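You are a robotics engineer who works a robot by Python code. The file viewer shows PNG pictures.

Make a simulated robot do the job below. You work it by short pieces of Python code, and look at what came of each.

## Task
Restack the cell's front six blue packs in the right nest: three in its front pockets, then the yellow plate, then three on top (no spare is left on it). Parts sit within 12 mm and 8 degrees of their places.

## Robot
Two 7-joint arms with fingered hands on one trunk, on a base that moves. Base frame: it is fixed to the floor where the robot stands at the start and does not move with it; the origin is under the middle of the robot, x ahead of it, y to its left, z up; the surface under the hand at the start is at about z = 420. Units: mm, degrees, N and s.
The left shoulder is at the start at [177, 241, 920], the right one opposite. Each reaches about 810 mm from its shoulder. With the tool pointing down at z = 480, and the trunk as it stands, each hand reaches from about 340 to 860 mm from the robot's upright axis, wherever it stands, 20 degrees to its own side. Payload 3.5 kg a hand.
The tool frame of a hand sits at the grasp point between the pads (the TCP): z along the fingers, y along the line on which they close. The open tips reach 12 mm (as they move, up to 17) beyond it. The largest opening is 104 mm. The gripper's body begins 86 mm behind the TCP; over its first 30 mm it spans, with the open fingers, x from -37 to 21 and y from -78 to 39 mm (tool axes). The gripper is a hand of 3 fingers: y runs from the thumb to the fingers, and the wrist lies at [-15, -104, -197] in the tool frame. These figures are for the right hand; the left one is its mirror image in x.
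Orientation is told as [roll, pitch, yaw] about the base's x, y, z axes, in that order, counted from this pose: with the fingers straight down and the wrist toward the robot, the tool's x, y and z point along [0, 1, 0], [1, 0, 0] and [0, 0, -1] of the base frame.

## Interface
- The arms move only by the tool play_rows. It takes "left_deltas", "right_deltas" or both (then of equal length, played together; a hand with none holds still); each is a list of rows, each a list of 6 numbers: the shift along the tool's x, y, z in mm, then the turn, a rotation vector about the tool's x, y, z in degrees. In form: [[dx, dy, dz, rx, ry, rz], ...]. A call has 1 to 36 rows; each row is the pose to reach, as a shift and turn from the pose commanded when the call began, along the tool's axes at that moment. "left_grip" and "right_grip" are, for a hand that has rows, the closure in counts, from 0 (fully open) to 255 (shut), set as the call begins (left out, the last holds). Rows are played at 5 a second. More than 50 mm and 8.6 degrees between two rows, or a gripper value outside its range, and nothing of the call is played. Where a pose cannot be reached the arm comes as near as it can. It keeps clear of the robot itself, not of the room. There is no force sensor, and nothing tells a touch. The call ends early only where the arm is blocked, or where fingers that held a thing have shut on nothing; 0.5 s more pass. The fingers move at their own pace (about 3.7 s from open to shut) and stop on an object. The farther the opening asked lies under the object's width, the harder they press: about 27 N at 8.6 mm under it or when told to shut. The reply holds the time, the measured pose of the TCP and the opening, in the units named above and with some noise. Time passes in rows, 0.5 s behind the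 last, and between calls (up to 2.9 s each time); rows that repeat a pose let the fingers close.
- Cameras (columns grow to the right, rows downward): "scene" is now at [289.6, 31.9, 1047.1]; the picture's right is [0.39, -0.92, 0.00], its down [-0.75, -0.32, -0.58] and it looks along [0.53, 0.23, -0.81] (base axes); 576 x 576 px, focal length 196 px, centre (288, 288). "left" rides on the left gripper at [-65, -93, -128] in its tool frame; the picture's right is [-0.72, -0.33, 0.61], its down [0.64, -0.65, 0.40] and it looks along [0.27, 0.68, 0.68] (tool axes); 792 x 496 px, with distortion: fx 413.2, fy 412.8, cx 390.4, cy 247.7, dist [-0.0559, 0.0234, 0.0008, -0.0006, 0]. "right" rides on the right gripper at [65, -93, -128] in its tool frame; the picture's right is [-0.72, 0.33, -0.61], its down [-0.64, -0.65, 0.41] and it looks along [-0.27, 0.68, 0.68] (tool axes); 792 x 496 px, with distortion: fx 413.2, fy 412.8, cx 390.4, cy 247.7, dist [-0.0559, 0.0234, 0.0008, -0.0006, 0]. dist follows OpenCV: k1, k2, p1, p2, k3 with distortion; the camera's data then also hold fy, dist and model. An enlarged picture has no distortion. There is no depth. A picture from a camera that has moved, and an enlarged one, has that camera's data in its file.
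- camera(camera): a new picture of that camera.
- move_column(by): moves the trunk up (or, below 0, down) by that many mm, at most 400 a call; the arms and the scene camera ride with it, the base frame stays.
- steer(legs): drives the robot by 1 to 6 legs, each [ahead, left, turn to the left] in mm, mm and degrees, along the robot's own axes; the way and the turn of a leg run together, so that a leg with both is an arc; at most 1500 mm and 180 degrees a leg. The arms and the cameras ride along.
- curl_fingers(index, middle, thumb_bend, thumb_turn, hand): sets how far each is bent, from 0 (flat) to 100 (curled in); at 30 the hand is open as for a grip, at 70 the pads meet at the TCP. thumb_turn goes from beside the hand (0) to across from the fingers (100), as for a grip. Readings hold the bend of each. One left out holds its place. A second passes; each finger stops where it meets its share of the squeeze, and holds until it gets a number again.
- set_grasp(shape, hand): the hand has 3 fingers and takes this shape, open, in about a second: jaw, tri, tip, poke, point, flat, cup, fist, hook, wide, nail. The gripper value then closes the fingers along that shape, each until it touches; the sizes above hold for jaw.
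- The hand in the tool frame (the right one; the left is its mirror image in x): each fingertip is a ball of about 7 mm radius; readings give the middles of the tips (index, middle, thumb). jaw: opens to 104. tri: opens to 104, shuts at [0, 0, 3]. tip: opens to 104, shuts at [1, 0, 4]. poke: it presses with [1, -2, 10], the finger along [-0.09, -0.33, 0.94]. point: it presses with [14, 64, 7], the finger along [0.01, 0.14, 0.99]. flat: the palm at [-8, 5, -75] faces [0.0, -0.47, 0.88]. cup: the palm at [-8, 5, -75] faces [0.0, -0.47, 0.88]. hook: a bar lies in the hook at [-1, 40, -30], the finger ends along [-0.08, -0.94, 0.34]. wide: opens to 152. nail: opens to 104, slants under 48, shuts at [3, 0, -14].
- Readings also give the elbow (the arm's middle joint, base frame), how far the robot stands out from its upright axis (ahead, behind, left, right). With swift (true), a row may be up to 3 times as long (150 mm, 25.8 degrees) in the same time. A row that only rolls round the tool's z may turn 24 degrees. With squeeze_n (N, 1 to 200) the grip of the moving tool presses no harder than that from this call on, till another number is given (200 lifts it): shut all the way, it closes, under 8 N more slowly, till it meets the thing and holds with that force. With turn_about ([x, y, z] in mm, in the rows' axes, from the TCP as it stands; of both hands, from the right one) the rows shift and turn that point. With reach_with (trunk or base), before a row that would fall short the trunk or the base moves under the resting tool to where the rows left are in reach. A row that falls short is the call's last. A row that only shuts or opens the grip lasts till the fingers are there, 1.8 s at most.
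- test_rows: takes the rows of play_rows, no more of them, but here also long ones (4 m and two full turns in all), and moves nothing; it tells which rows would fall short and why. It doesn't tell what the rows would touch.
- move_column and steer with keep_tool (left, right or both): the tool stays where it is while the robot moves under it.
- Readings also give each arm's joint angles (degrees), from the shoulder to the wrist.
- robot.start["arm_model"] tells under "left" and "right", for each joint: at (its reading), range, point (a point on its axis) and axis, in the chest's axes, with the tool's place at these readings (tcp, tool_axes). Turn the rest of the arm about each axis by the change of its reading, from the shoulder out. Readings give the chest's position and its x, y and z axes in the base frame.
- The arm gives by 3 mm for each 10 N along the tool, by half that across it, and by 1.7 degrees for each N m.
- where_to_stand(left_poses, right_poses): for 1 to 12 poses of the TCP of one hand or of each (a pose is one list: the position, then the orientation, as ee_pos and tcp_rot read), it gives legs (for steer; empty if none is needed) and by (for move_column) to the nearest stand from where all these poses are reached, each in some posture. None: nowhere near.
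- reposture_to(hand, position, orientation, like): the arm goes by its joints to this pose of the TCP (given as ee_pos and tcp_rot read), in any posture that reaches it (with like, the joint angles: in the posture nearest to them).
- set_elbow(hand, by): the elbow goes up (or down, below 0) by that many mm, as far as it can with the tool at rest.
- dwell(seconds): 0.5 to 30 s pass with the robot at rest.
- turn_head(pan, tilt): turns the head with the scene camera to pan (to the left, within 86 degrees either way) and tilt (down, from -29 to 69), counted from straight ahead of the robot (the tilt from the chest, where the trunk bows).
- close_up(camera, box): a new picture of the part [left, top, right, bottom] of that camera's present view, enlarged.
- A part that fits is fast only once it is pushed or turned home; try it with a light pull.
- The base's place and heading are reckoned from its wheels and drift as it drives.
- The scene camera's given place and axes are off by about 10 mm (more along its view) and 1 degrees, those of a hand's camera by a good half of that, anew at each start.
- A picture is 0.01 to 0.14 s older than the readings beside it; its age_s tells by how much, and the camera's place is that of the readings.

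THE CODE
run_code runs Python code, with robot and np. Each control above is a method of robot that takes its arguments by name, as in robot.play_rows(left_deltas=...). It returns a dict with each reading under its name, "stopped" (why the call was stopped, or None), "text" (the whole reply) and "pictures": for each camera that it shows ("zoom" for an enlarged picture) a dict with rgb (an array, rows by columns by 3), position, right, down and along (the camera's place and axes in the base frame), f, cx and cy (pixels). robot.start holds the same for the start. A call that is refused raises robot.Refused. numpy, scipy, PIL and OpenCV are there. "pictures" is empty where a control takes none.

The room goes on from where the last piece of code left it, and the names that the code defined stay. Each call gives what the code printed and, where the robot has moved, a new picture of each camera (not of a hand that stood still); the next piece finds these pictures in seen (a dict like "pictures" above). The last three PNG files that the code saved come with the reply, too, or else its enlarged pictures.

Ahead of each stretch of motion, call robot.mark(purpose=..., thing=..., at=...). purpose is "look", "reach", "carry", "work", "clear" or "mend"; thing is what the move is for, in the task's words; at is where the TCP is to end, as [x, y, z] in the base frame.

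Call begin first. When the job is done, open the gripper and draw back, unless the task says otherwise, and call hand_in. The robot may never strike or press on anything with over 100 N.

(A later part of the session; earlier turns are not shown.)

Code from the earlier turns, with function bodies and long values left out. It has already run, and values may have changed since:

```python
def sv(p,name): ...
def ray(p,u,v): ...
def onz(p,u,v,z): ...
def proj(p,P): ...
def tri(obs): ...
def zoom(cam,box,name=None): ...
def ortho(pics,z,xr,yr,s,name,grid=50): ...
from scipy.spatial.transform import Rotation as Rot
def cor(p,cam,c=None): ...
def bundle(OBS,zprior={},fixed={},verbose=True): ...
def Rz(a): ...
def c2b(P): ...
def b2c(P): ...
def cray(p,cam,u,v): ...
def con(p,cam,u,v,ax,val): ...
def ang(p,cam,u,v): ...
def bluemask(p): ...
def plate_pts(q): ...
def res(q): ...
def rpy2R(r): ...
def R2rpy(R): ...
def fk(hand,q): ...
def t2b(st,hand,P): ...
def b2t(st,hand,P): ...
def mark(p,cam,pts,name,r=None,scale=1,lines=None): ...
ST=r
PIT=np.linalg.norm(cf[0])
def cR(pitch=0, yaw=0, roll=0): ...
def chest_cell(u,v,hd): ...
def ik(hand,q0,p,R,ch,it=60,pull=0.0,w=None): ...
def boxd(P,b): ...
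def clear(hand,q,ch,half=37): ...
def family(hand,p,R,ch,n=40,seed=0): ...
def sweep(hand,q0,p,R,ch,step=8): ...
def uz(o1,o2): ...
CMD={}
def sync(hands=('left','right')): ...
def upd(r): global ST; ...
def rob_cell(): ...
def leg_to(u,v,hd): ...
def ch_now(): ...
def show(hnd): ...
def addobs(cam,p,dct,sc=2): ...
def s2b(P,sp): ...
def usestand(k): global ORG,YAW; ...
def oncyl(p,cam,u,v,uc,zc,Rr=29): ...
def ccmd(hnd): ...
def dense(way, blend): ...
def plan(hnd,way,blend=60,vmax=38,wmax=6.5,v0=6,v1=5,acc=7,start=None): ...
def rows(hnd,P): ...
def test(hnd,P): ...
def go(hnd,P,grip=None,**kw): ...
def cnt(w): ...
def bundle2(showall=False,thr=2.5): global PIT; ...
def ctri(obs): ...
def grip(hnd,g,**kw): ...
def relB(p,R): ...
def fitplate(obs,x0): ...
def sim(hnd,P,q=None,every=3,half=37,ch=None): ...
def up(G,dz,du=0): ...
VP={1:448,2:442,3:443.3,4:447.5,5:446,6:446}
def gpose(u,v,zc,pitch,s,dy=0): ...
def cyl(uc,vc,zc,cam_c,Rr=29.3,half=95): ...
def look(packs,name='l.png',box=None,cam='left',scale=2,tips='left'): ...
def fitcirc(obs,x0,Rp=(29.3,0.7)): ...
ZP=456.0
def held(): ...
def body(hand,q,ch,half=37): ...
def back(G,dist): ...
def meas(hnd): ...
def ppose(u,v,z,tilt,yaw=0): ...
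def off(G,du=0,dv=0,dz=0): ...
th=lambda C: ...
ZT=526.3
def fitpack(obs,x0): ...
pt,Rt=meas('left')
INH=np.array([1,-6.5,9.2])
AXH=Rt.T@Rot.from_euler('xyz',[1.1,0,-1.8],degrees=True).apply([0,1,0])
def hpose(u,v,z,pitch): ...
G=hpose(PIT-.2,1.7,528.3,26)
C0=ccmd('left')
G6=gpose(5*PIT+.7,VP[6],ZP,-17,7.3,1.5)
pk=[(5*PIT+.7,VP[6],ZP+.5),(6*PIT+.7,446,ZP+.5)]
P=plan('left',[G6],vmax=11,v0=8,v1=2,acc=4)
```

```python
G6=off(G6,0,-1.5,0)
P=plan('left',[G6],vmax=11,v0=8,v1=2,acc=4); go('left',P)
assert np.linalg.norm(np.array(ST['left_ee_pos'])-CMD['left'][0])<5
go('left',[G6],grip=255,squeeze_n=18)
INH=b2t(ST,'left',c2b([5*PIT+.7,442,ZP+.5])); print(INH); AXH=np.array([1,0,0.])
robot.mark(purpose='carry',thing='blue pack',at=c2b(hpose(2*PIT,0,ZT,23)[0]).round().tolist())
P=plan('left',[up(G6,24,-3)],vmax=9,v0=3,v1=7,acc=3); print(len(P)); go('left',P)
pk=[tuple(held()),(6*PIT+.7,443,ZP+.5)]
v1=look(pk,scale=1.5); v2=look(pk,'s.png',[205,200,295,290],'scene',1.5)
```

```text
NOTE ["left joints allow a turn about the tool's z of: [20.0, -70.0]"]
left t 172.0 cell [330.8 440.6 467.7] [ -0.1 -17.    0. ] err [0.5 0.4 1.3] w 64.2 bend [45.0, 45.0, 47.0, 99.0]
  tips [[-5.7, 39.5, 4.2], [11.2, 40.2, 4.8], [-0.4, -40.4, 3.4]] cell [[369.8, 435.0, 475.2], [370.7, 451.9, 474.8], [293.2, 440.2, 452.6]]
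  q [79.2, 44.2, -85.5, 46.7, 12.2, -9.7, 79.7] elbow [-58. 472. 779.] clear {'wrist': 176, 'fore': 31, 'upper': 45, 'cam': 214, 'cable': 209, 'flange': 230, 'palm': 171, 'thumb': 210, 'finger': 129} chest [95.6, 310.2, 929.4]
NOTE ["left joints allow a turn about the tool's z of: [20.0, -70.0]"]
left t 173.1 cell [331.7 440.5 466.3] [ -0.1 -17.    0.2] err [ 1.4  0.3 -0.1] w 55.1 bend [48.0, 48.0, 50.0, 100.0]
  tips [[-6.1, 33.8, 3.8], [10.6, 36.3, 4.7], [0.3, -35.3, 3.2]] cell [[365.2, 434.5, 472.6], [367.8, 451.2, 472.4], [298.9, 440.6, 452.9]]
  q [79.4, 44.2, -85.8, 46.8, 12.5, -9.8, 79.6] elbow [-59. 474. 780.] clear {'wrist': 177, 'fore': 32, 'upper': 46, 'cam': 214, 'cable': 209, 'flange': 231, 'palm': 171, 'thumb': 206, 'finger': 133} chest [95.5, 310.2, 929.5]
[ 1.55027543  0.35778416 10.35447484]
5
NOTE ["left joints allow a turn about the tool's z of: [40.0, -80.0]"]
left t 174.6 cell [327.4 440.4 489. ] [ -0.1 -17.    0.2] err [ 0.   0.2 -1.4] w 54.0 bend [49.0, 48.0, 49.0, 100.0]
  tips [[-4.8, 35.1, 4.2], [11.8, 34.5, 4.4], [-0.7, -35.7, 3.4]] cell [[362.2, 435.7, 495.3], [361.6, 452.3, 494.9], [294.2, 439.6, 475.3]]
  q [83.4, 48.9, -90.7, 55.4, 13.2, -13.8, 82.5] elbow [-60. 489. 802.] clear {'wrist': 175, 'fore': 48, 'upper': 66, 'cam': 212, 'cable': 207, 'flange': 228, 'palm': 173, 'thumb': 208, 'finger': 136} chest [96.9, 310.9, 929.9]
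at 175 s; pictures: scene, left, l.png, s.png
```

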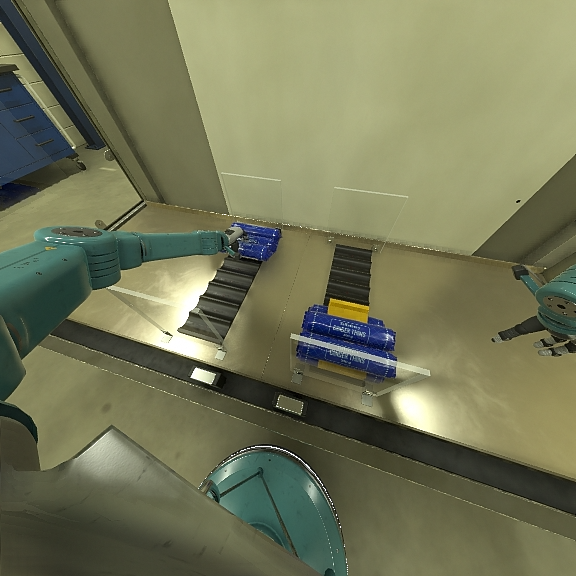

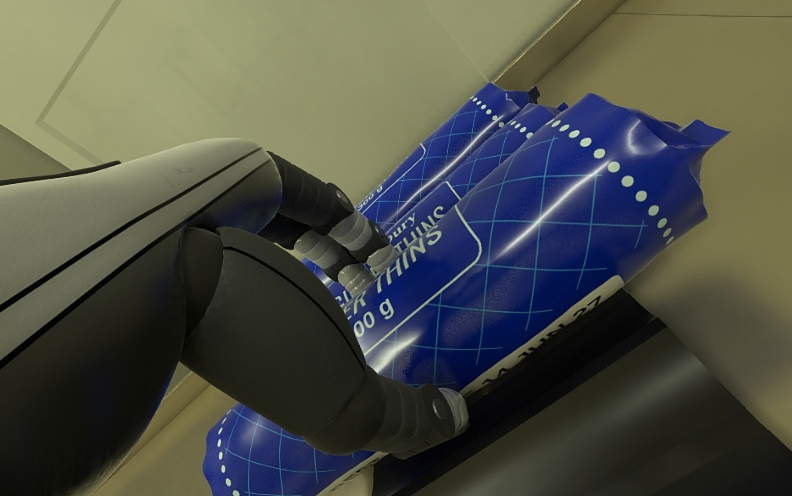

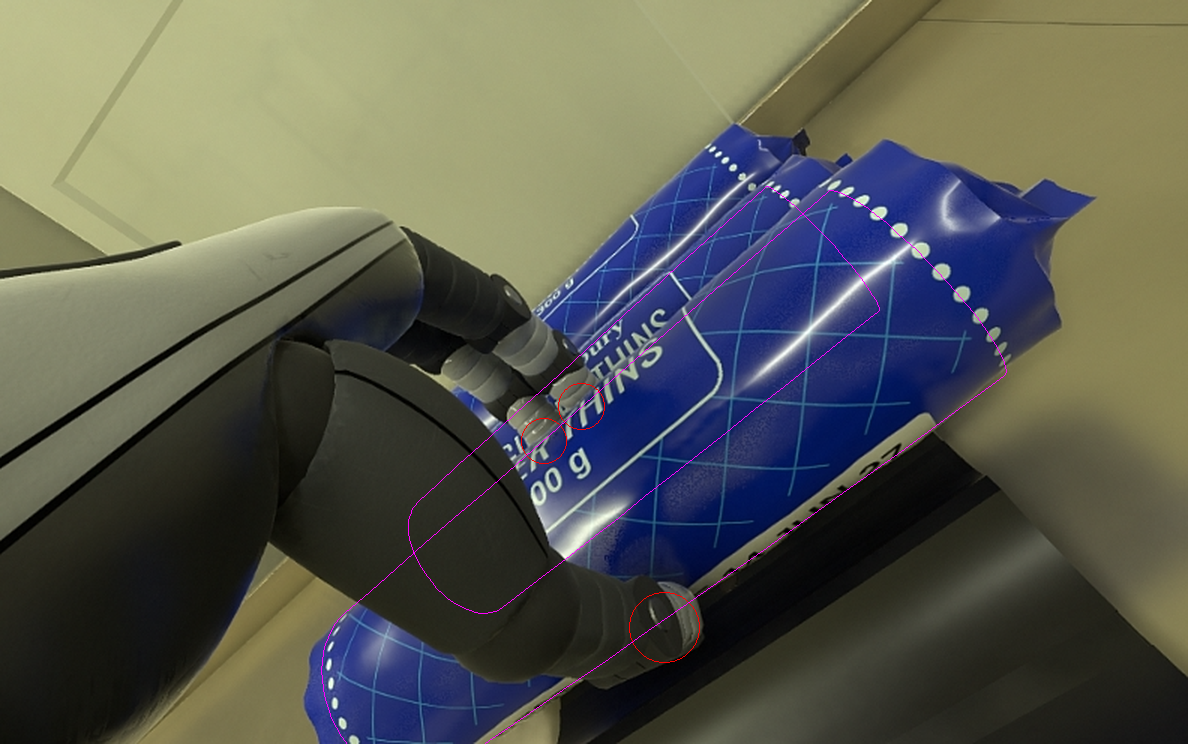

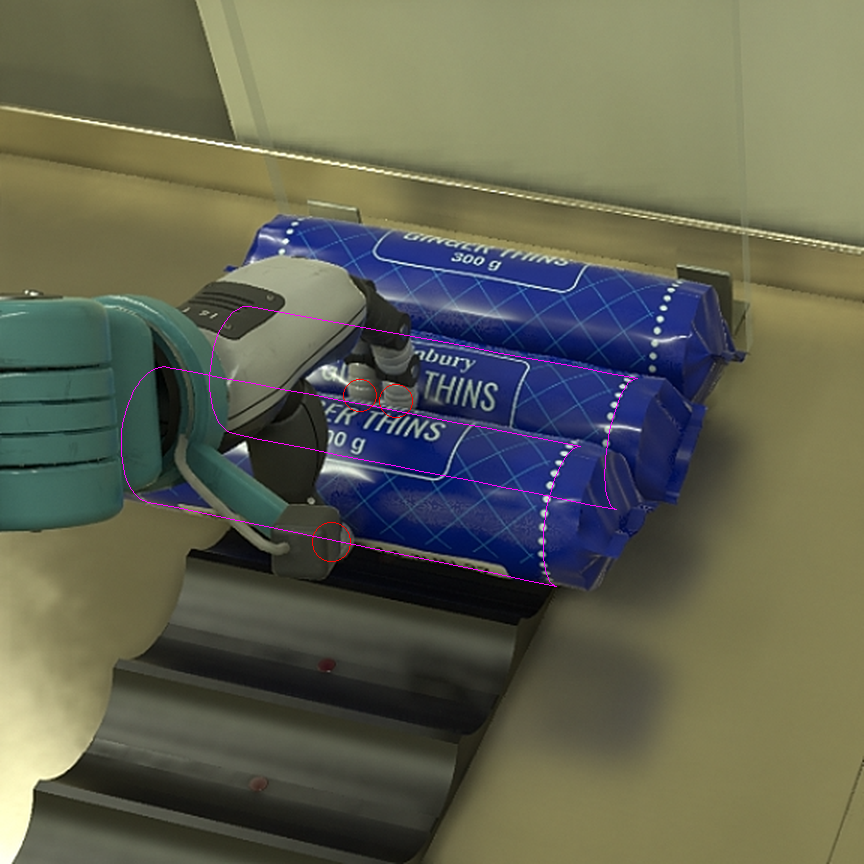

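```python
INH=np.array([1.3,.2,10.6])
P=plan('left',[hpose(305,400,492,-12),hpose(200,190,549,12),hpose(139,1.5,549,23),hpose(2*PIT+.5,1.5,540,23)],blend=[20,50,6],vmax=32,v0=7,v1=3,acc=5); print(len(P)); q=sim('left',P,every=0); test('left',P)
go('left',P)
pk=[tuple(held()),(PIT-.7,0,ZT)]; print(pk)
v1=look(pk,scale=1.5); v2=look(pk,'s.png',[275,255,415,395],'scene',1.5)
```

```text
23
22 [138.   0. 550.] [101.   4. -97.  67.  65. -73.  77.] elb [ 14. 266. 840.] er 0.0 upper 125
   min clearance {'fore': 51}
every row is in reach
left fingertips at the last pose, as now bent (base frame): [[599.0, 279.0, 533.0], [597.0, 296.0, 533.0], [534.0, 278.0, 561.0]]
NOTE ["left joints allow a turn about the tool's z of: [90.0, -40.0]"]
left t 179.5 cell [139.7  -0.3 549.7] [ 0.1 22.6  0.1] err [ 1.5 -0.5 -0.1] w 54.0 bend [49.0, 48.0, 50.0, 100.0]
  tips [[-4.8, 35.1, 4.2], [11.8, 34.5, 4.4], [0.1, -34.3, 2.4]] cell [[170.5, -5.0, 532.3], [169.9, 11.6, 532.4], [107.2, -0.2, 560.7]]
  q [101.5, 4.3, -97.1, 67.0, 65.0, -73.4, 77.2] elbow [ 14. 266. 838.] clear {'wrist': 145, 'fore': 127, 'upper': 127, 'cam': 131, 'cable': 153, 'flange': 142, 'palm': 161, 'thumb': 142, 'finger': 205} chest [96.8, 310.8, 929.8]
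[(np.float64(135.85670020404262), np.float64(1.0344523377848103), np.float64(539.8392222355138)), (np.float64(66.17538907741267), 0, 526.3)]
at 180 s; pictures: scene, left, l.png, s.png
```

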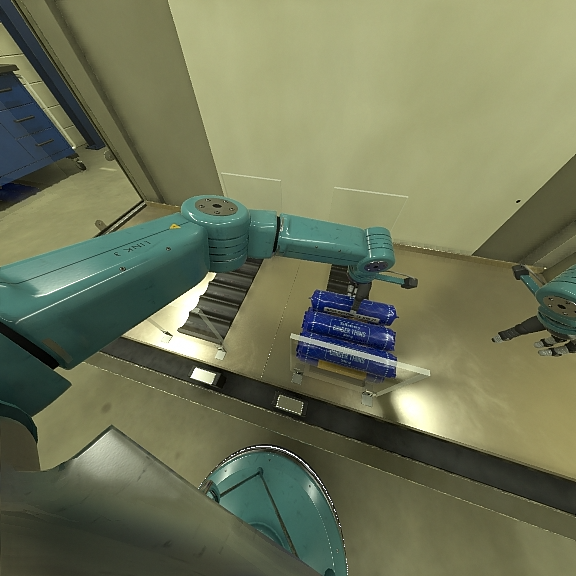

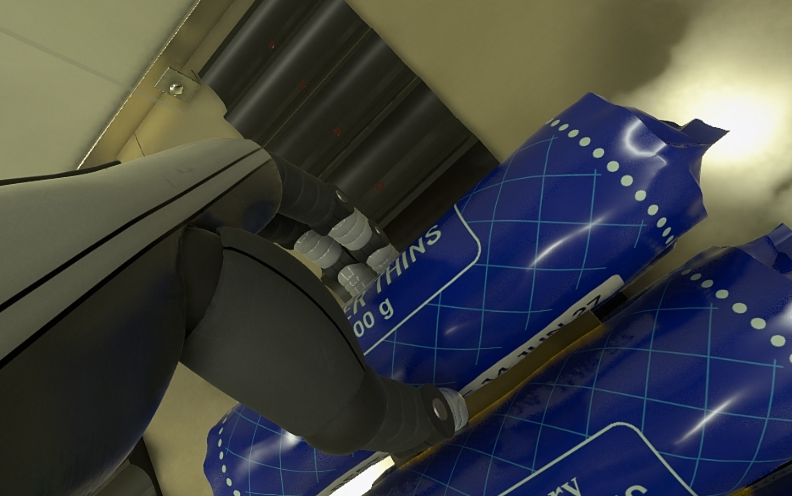

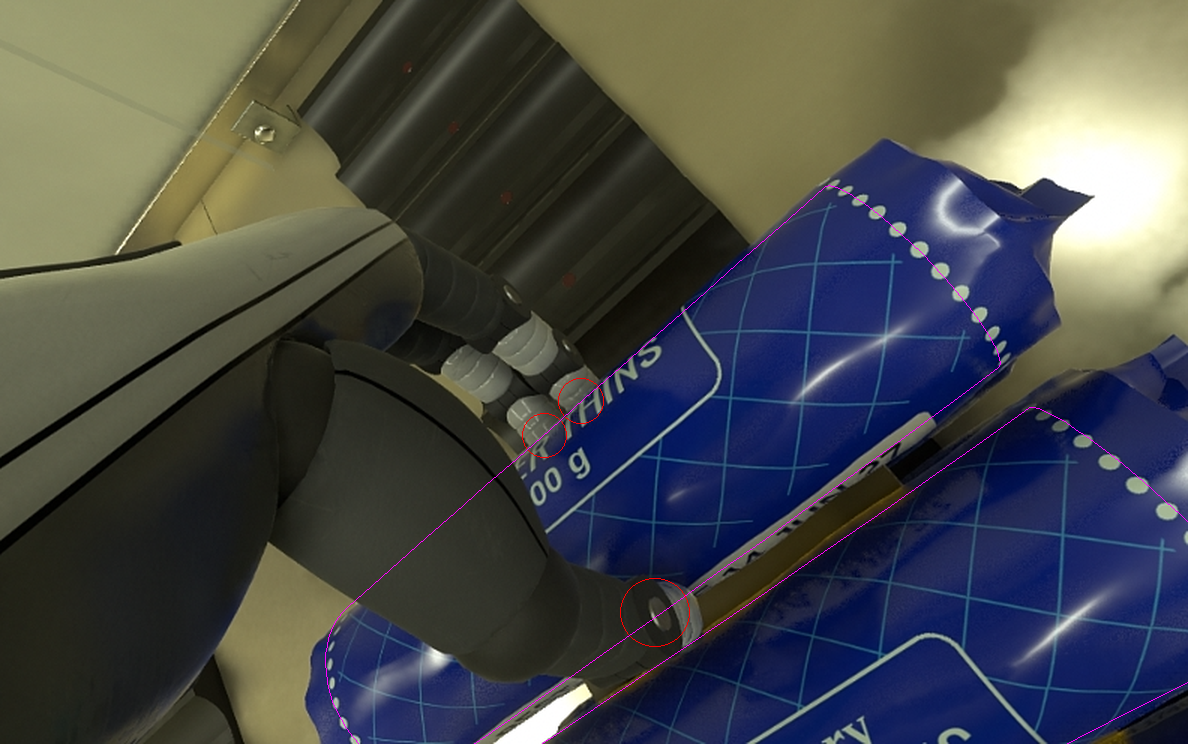

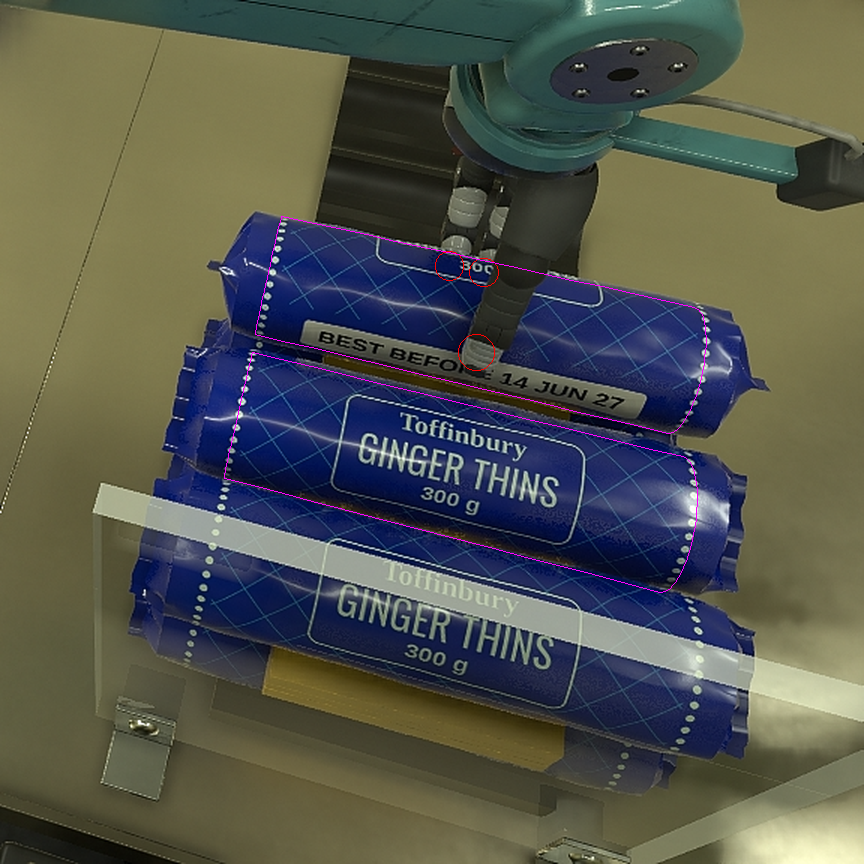

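```python
print(ccmd('left'))
try:
    print(held())
except Exception as e:
    print('err',e)
look([(-.7,0,ZT),(PIT-.7,0,ZT),(2*PIT-.7,0,ZT)],'s.png',[275,255,415,395],'scene',1.5,tips=None)
```

```text
(array([138.20842715,   0.2       , 549.83549767]), array([[ 0.        ,  0.92050485, -0.39073113],
       [ 1.        , -0.        , -0.        ],
       [ 0.        , -0.39073113, -0.92050485]]))
[135.8567002    1.03445234 539.83922224]
at 180 s; pictures: s.png
```

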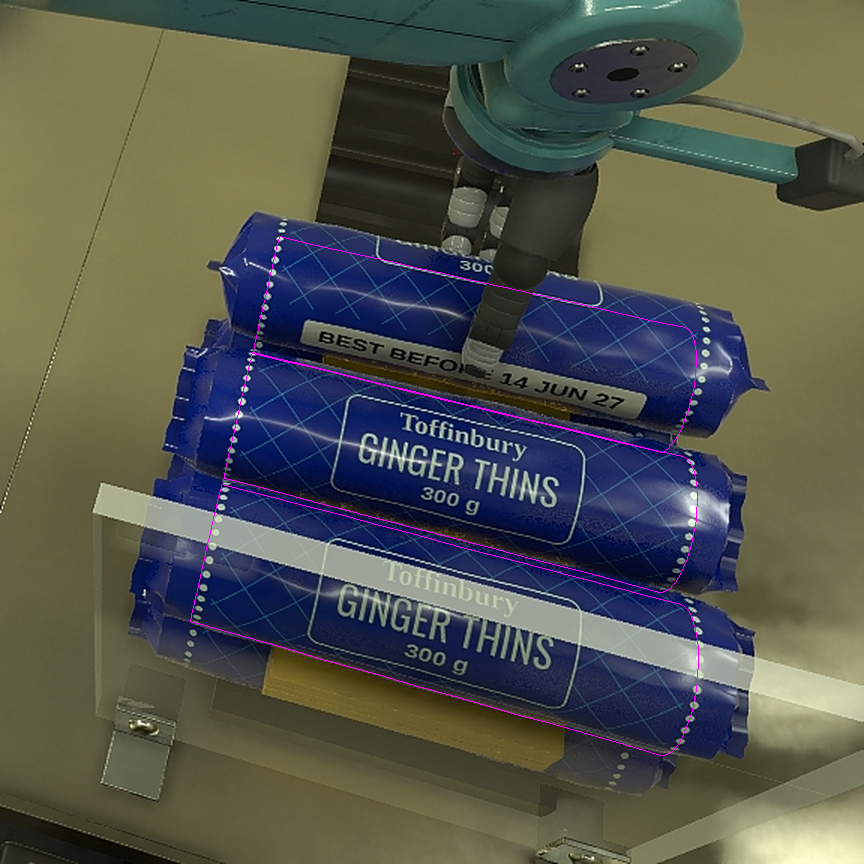

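```python
G=hpose(2*PIT-1.2,1.3,528.3,23)
robot.mark(purpose='carry',thing='blue pack',at=c2b(G[0]).round().tolist())
go('left',plan('left',[G],vmax=5,v0=4,v1=2,acc=3))
print(held())
robot.mark(purpose='clear',thing='blue pack',at=c2b(up(G,1.2,1)[0]).round().tolist())
go('left',[up(G,1.2,1)],grip=95)
```

```text
NOTE ["left joints allow a turn about the tool's z of: [90.0, -40.0]"]
left t 180.6 cell [136.3   0.4 537.4] [ 0.1 22.6  0.1] err [-0.2  0.4 -0.7] w 54.0 bend [49.0, 48.0, 50.0, 100.0]
  tips [[-4.8, 35.1, 4.2], [11.8, 34.5, 4.4], [0.1, -34.3, 2.4]] cell [[167.1, -4.3, 520.0], [166.4, 12.3, 520.1], [103.7, 0.4, 548.4]]
  q [100.2, 4.0, -97.5, 66.2, 64.0, -72.4, 77.3] elbow [ 12. 263. 835.] clear {'wrist': 137, 'fore': 119, 'upper': 120, 'cam': 127, 'cable': 146, 'flange': 139, 'palm': 159, 'thumb': 141, 'finger': 203} chest [96.8, 310.8, 929.8]
[132.4068628    1.69673771 527.53922224]
NOTE ["left joints allow a turn about the tool's z of: [90.0, -40.0]"]
left t 181.6 cell [137.8  -0.4 539.7] [ 0.1 22.6  0.1] err [ 0.3 -0.4  0.4] w 60.6 bend [47.0, 47.0, 47.0, 100.0]
  tips [[-5.6, 37.2, 4.4], [12.1, 37.3, 4.5], [-0.6, -37.8, 3.0]] cell [[170.5, -5.9, 521.3], [170.5, 11.8, 521.2], [101.8, -1.1, 551.5]]
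  q [100.4, 4.1, -97.3, 66.2, 64.1, -72.5, 77.1] elbow [ 12. 264. 835.] clear {'wrist': 140, 'fore': 121, 'upper': 122, 'cam': 129, 'cable': 149, 'flange': 140, 'palm': 161, 'thumb': 139, 'finger': 208} chest [96.6, 310.7, 929.9]
at 182 s; pictures: scene, left
```

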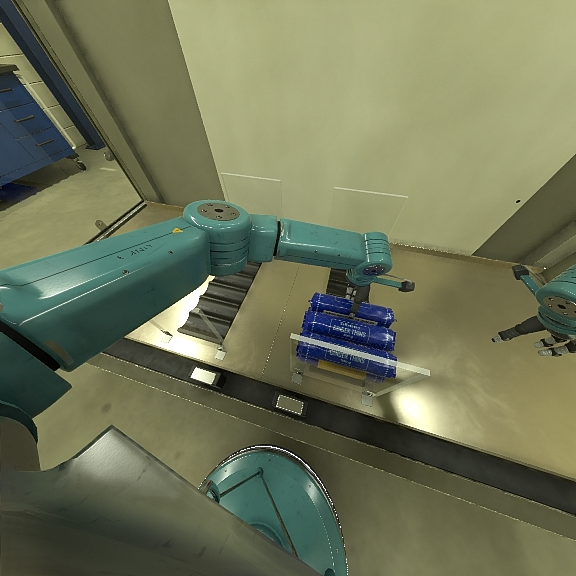

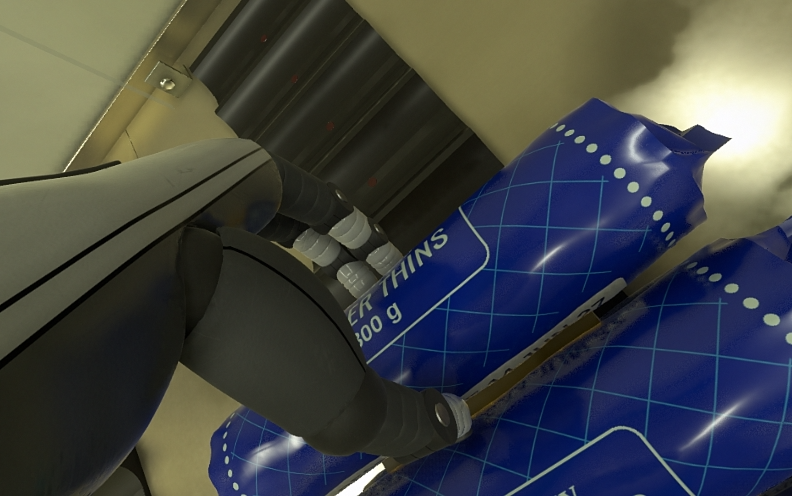

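```python
look([(-.7,0,ZT),(PIT-.7,0,ZT),(2*PIT-.7,0,ZT)],'s.png',[275,255,415,395],'scene',1.5,tips=None)
r=robot.camera(camera='left')
print(r['text'][:1500])
```

```text
taken
at 182 s; pictures: s.png
```

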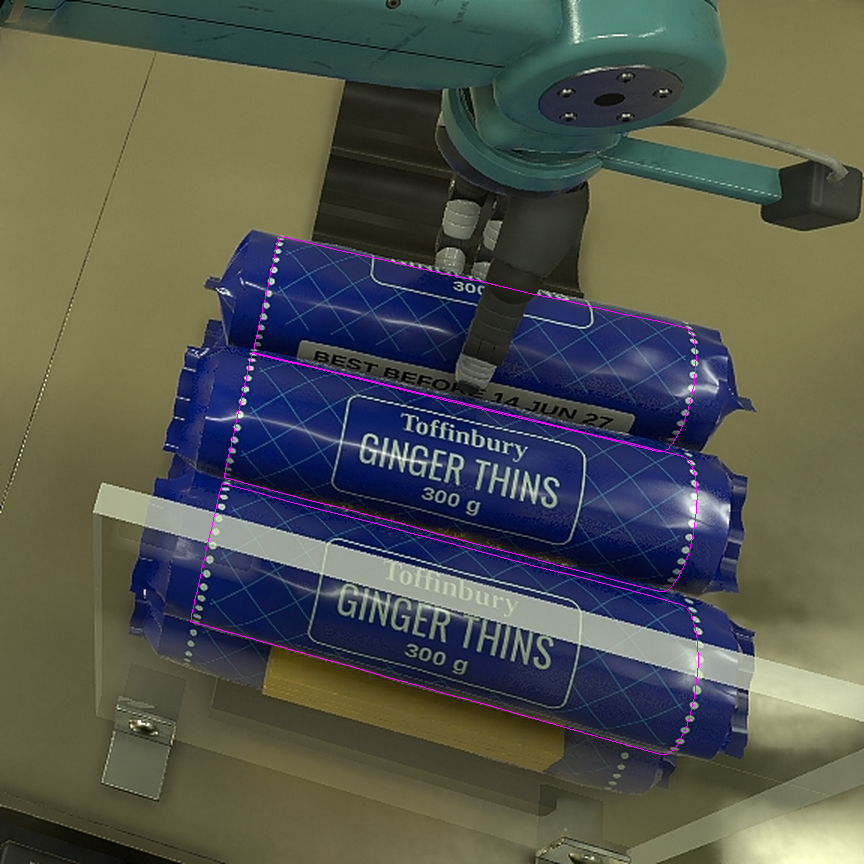

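```python
C0=ccmd('left')
P=plan('left',[up(C0,55,20),((200,330,640),cR(10))],blend=30,vmax=40,v0=4)
print(len(P))
sim('left',P,every=2)
print(test('left',P))
```

```text
17
0 [139.  -0. 544.] [101.   4. -97.  66.  65. -73.  76.] elb [ 13. 264. 837.] er 0.0 upper 123
2 [150.   0. 572.] [103.   4. -95.  66.  67. -75.  75.] elb [ 17. 265. 851.] er 0.0 upper 137
4 [163.  41. 600.] [106.  13. -95.  75.  67. -77.  75.] elb [ 24. 308. 868.] er 0.0 upper 144
6 [172. 115. 610.] [108.  27. -95.  88.  65. -75.  75.] elb [ 18. 380. 878.] er 0.0 upper 151
8 [182. 188. 620.] [109.  39. -96.  96.  63. -73.  71.] elb [ -2. 443. 887.] er 0.0 upper 156
10 [189. 247. 628.] [110.  49. -96. 100.  62. -70.  66.] elb [-27. 486. 894.] er 0.0 upper 159
12 [195. 290. 634.] [110.  55. -96. 101.  62. -67.  62.] elb [-48. 514. 898.] er 0.0 upper 163
14 [198. 318. 638.] [111.  59. -96. 101.  62. -65.  58.] elb [-62. 529. 901.] er 0.0 upper 165
16 [200. 330. 640.] [111.  61. -96. 101.  63. -64.  57.] elb [-68. 535. 902.] er 0.0 fore 166
   min clearance {}
every row is in reach
left fingertips at the last pose, as now bent (base frame): [[631.0, 614.0, 630.0], [629.0, 631.0, 630.0], [557.0, 612.0, 643.0]]
None
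at 182 s; pictures: scene
```

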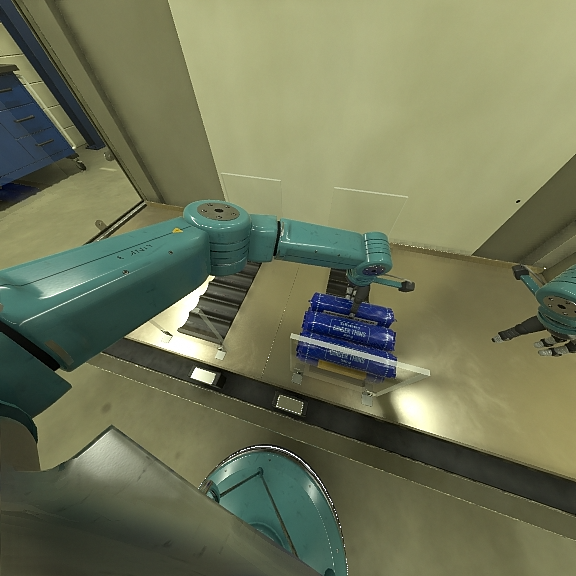

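```python
E=((190,290,640),cR(10))
P=plan('left',[up(C0,58,20),E],blend=30,vmax=40,v0=4)
robot.mark(purpose='clear',thing='blue pack',at=c2b(np.array(E[0],float)).round().tolist())
go('left',P)
look([(-.7,0,ZT),(PIT-.7,0,ZT),(2*PIT-.7,0,ZT)],'s.png',[275,255,415,395],'scene',1.5,tips=None)
```

```text
NOTE ["left joints allow a turn about the tool's z of: [120.0, -130.0]"]
left t 185.2 cell [190.1 290.9 639.4] [-0.1 10.   0. ] err [ 0.1  0.9 -0.6] w 67.5 bend [45.0, 45.0, 44.0, 99.0]
  tips [[-4.7, 41.0, 3.6], [11.7, 40.7, 3.4], [0.3, -40.5, 2.9]] cell [[229.8, 286.2, 628.7], [229.6, 302.6, 629.0], [149.7, 291.1, 643.6]]
  q [110.7, 56.7, -95.7, 104.4, 60.1, -67.1, 63.8] elbow [-54. 517. 900.] clear {'wrist': 199, 'fore': 166, 'upper': 165, 'cam': 199, 'cable': 223, 'flange': 188, 'palm': 201, 'thumb': 185, 'finger': 252} chest [96.5, 310.7, 930.0]
at 185 s; pictures: scene, left, s.png
```

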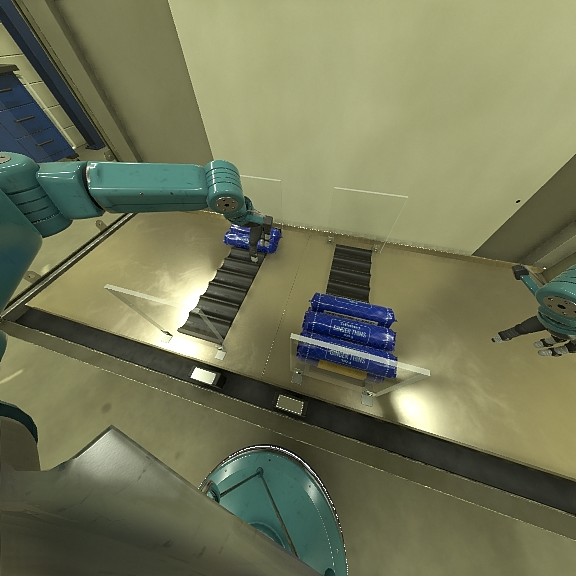

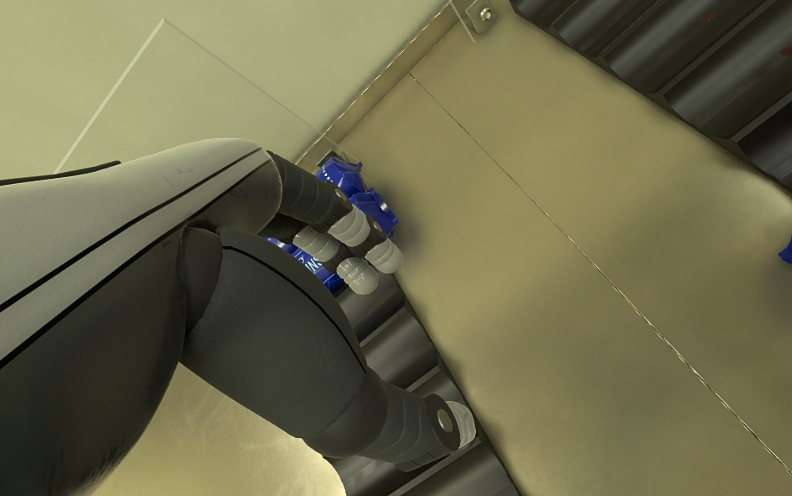

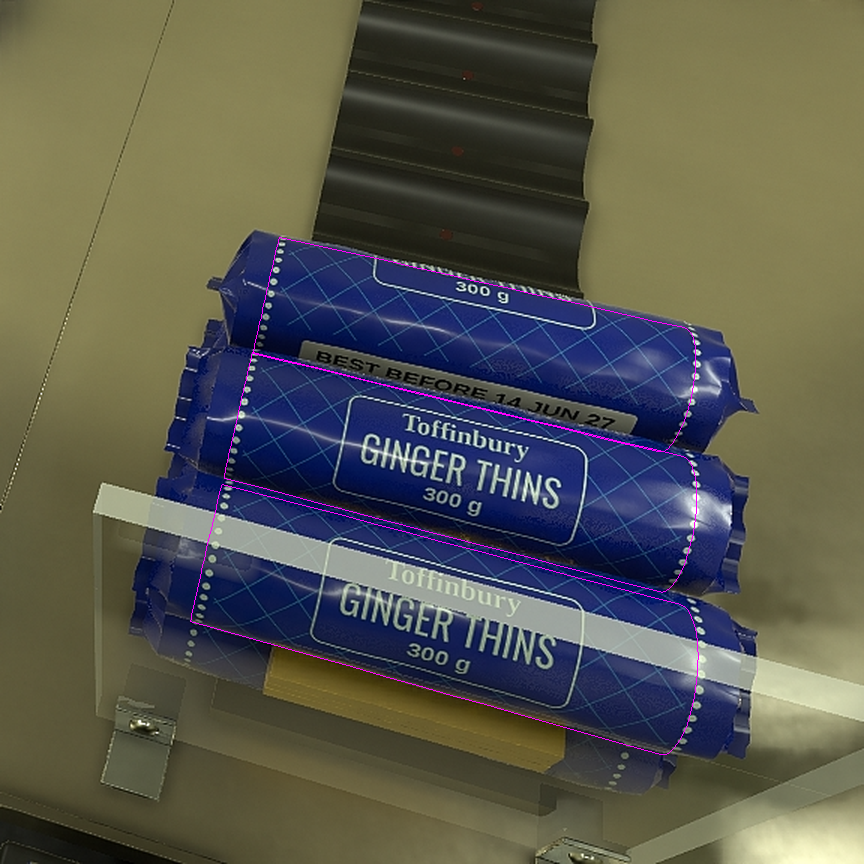

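```python
zoom('scene',[160,200,310,350],'a.png')
zoom('scene',[255,215,455,415],'b.png')
r=robot.camera(camera='right')
from PIL import Image
Image.fromarray(r['pictures']['right']['rgb']).save('c.png')
```

```text
at 185 s; pictures: a.png, b.png, c.png
```

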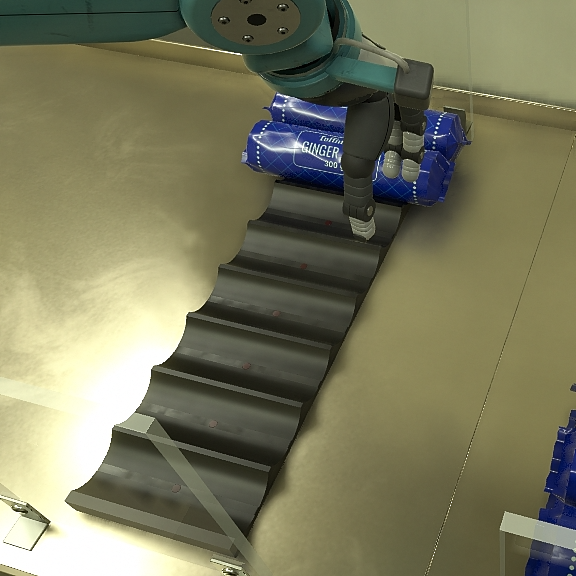

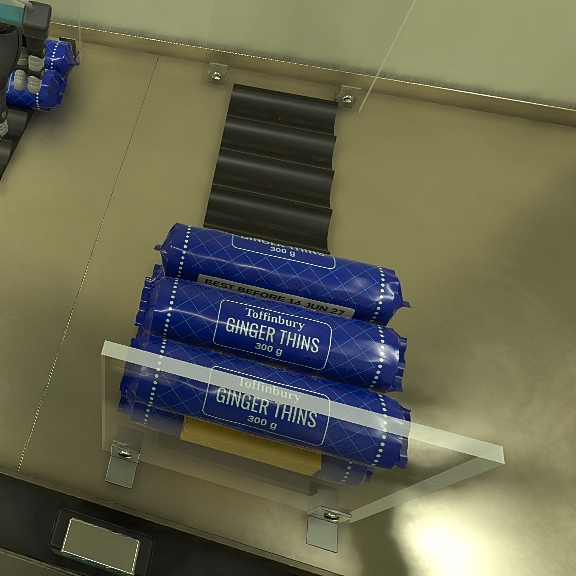

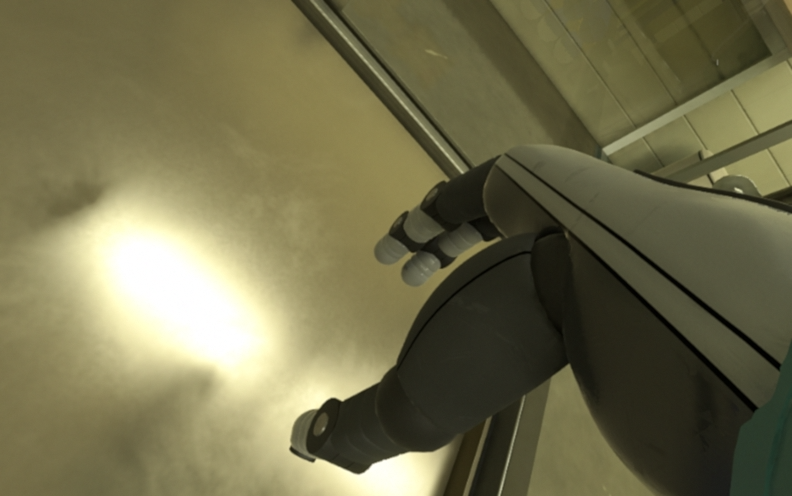

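Request:
hand_in()

```text
Handed in.
```

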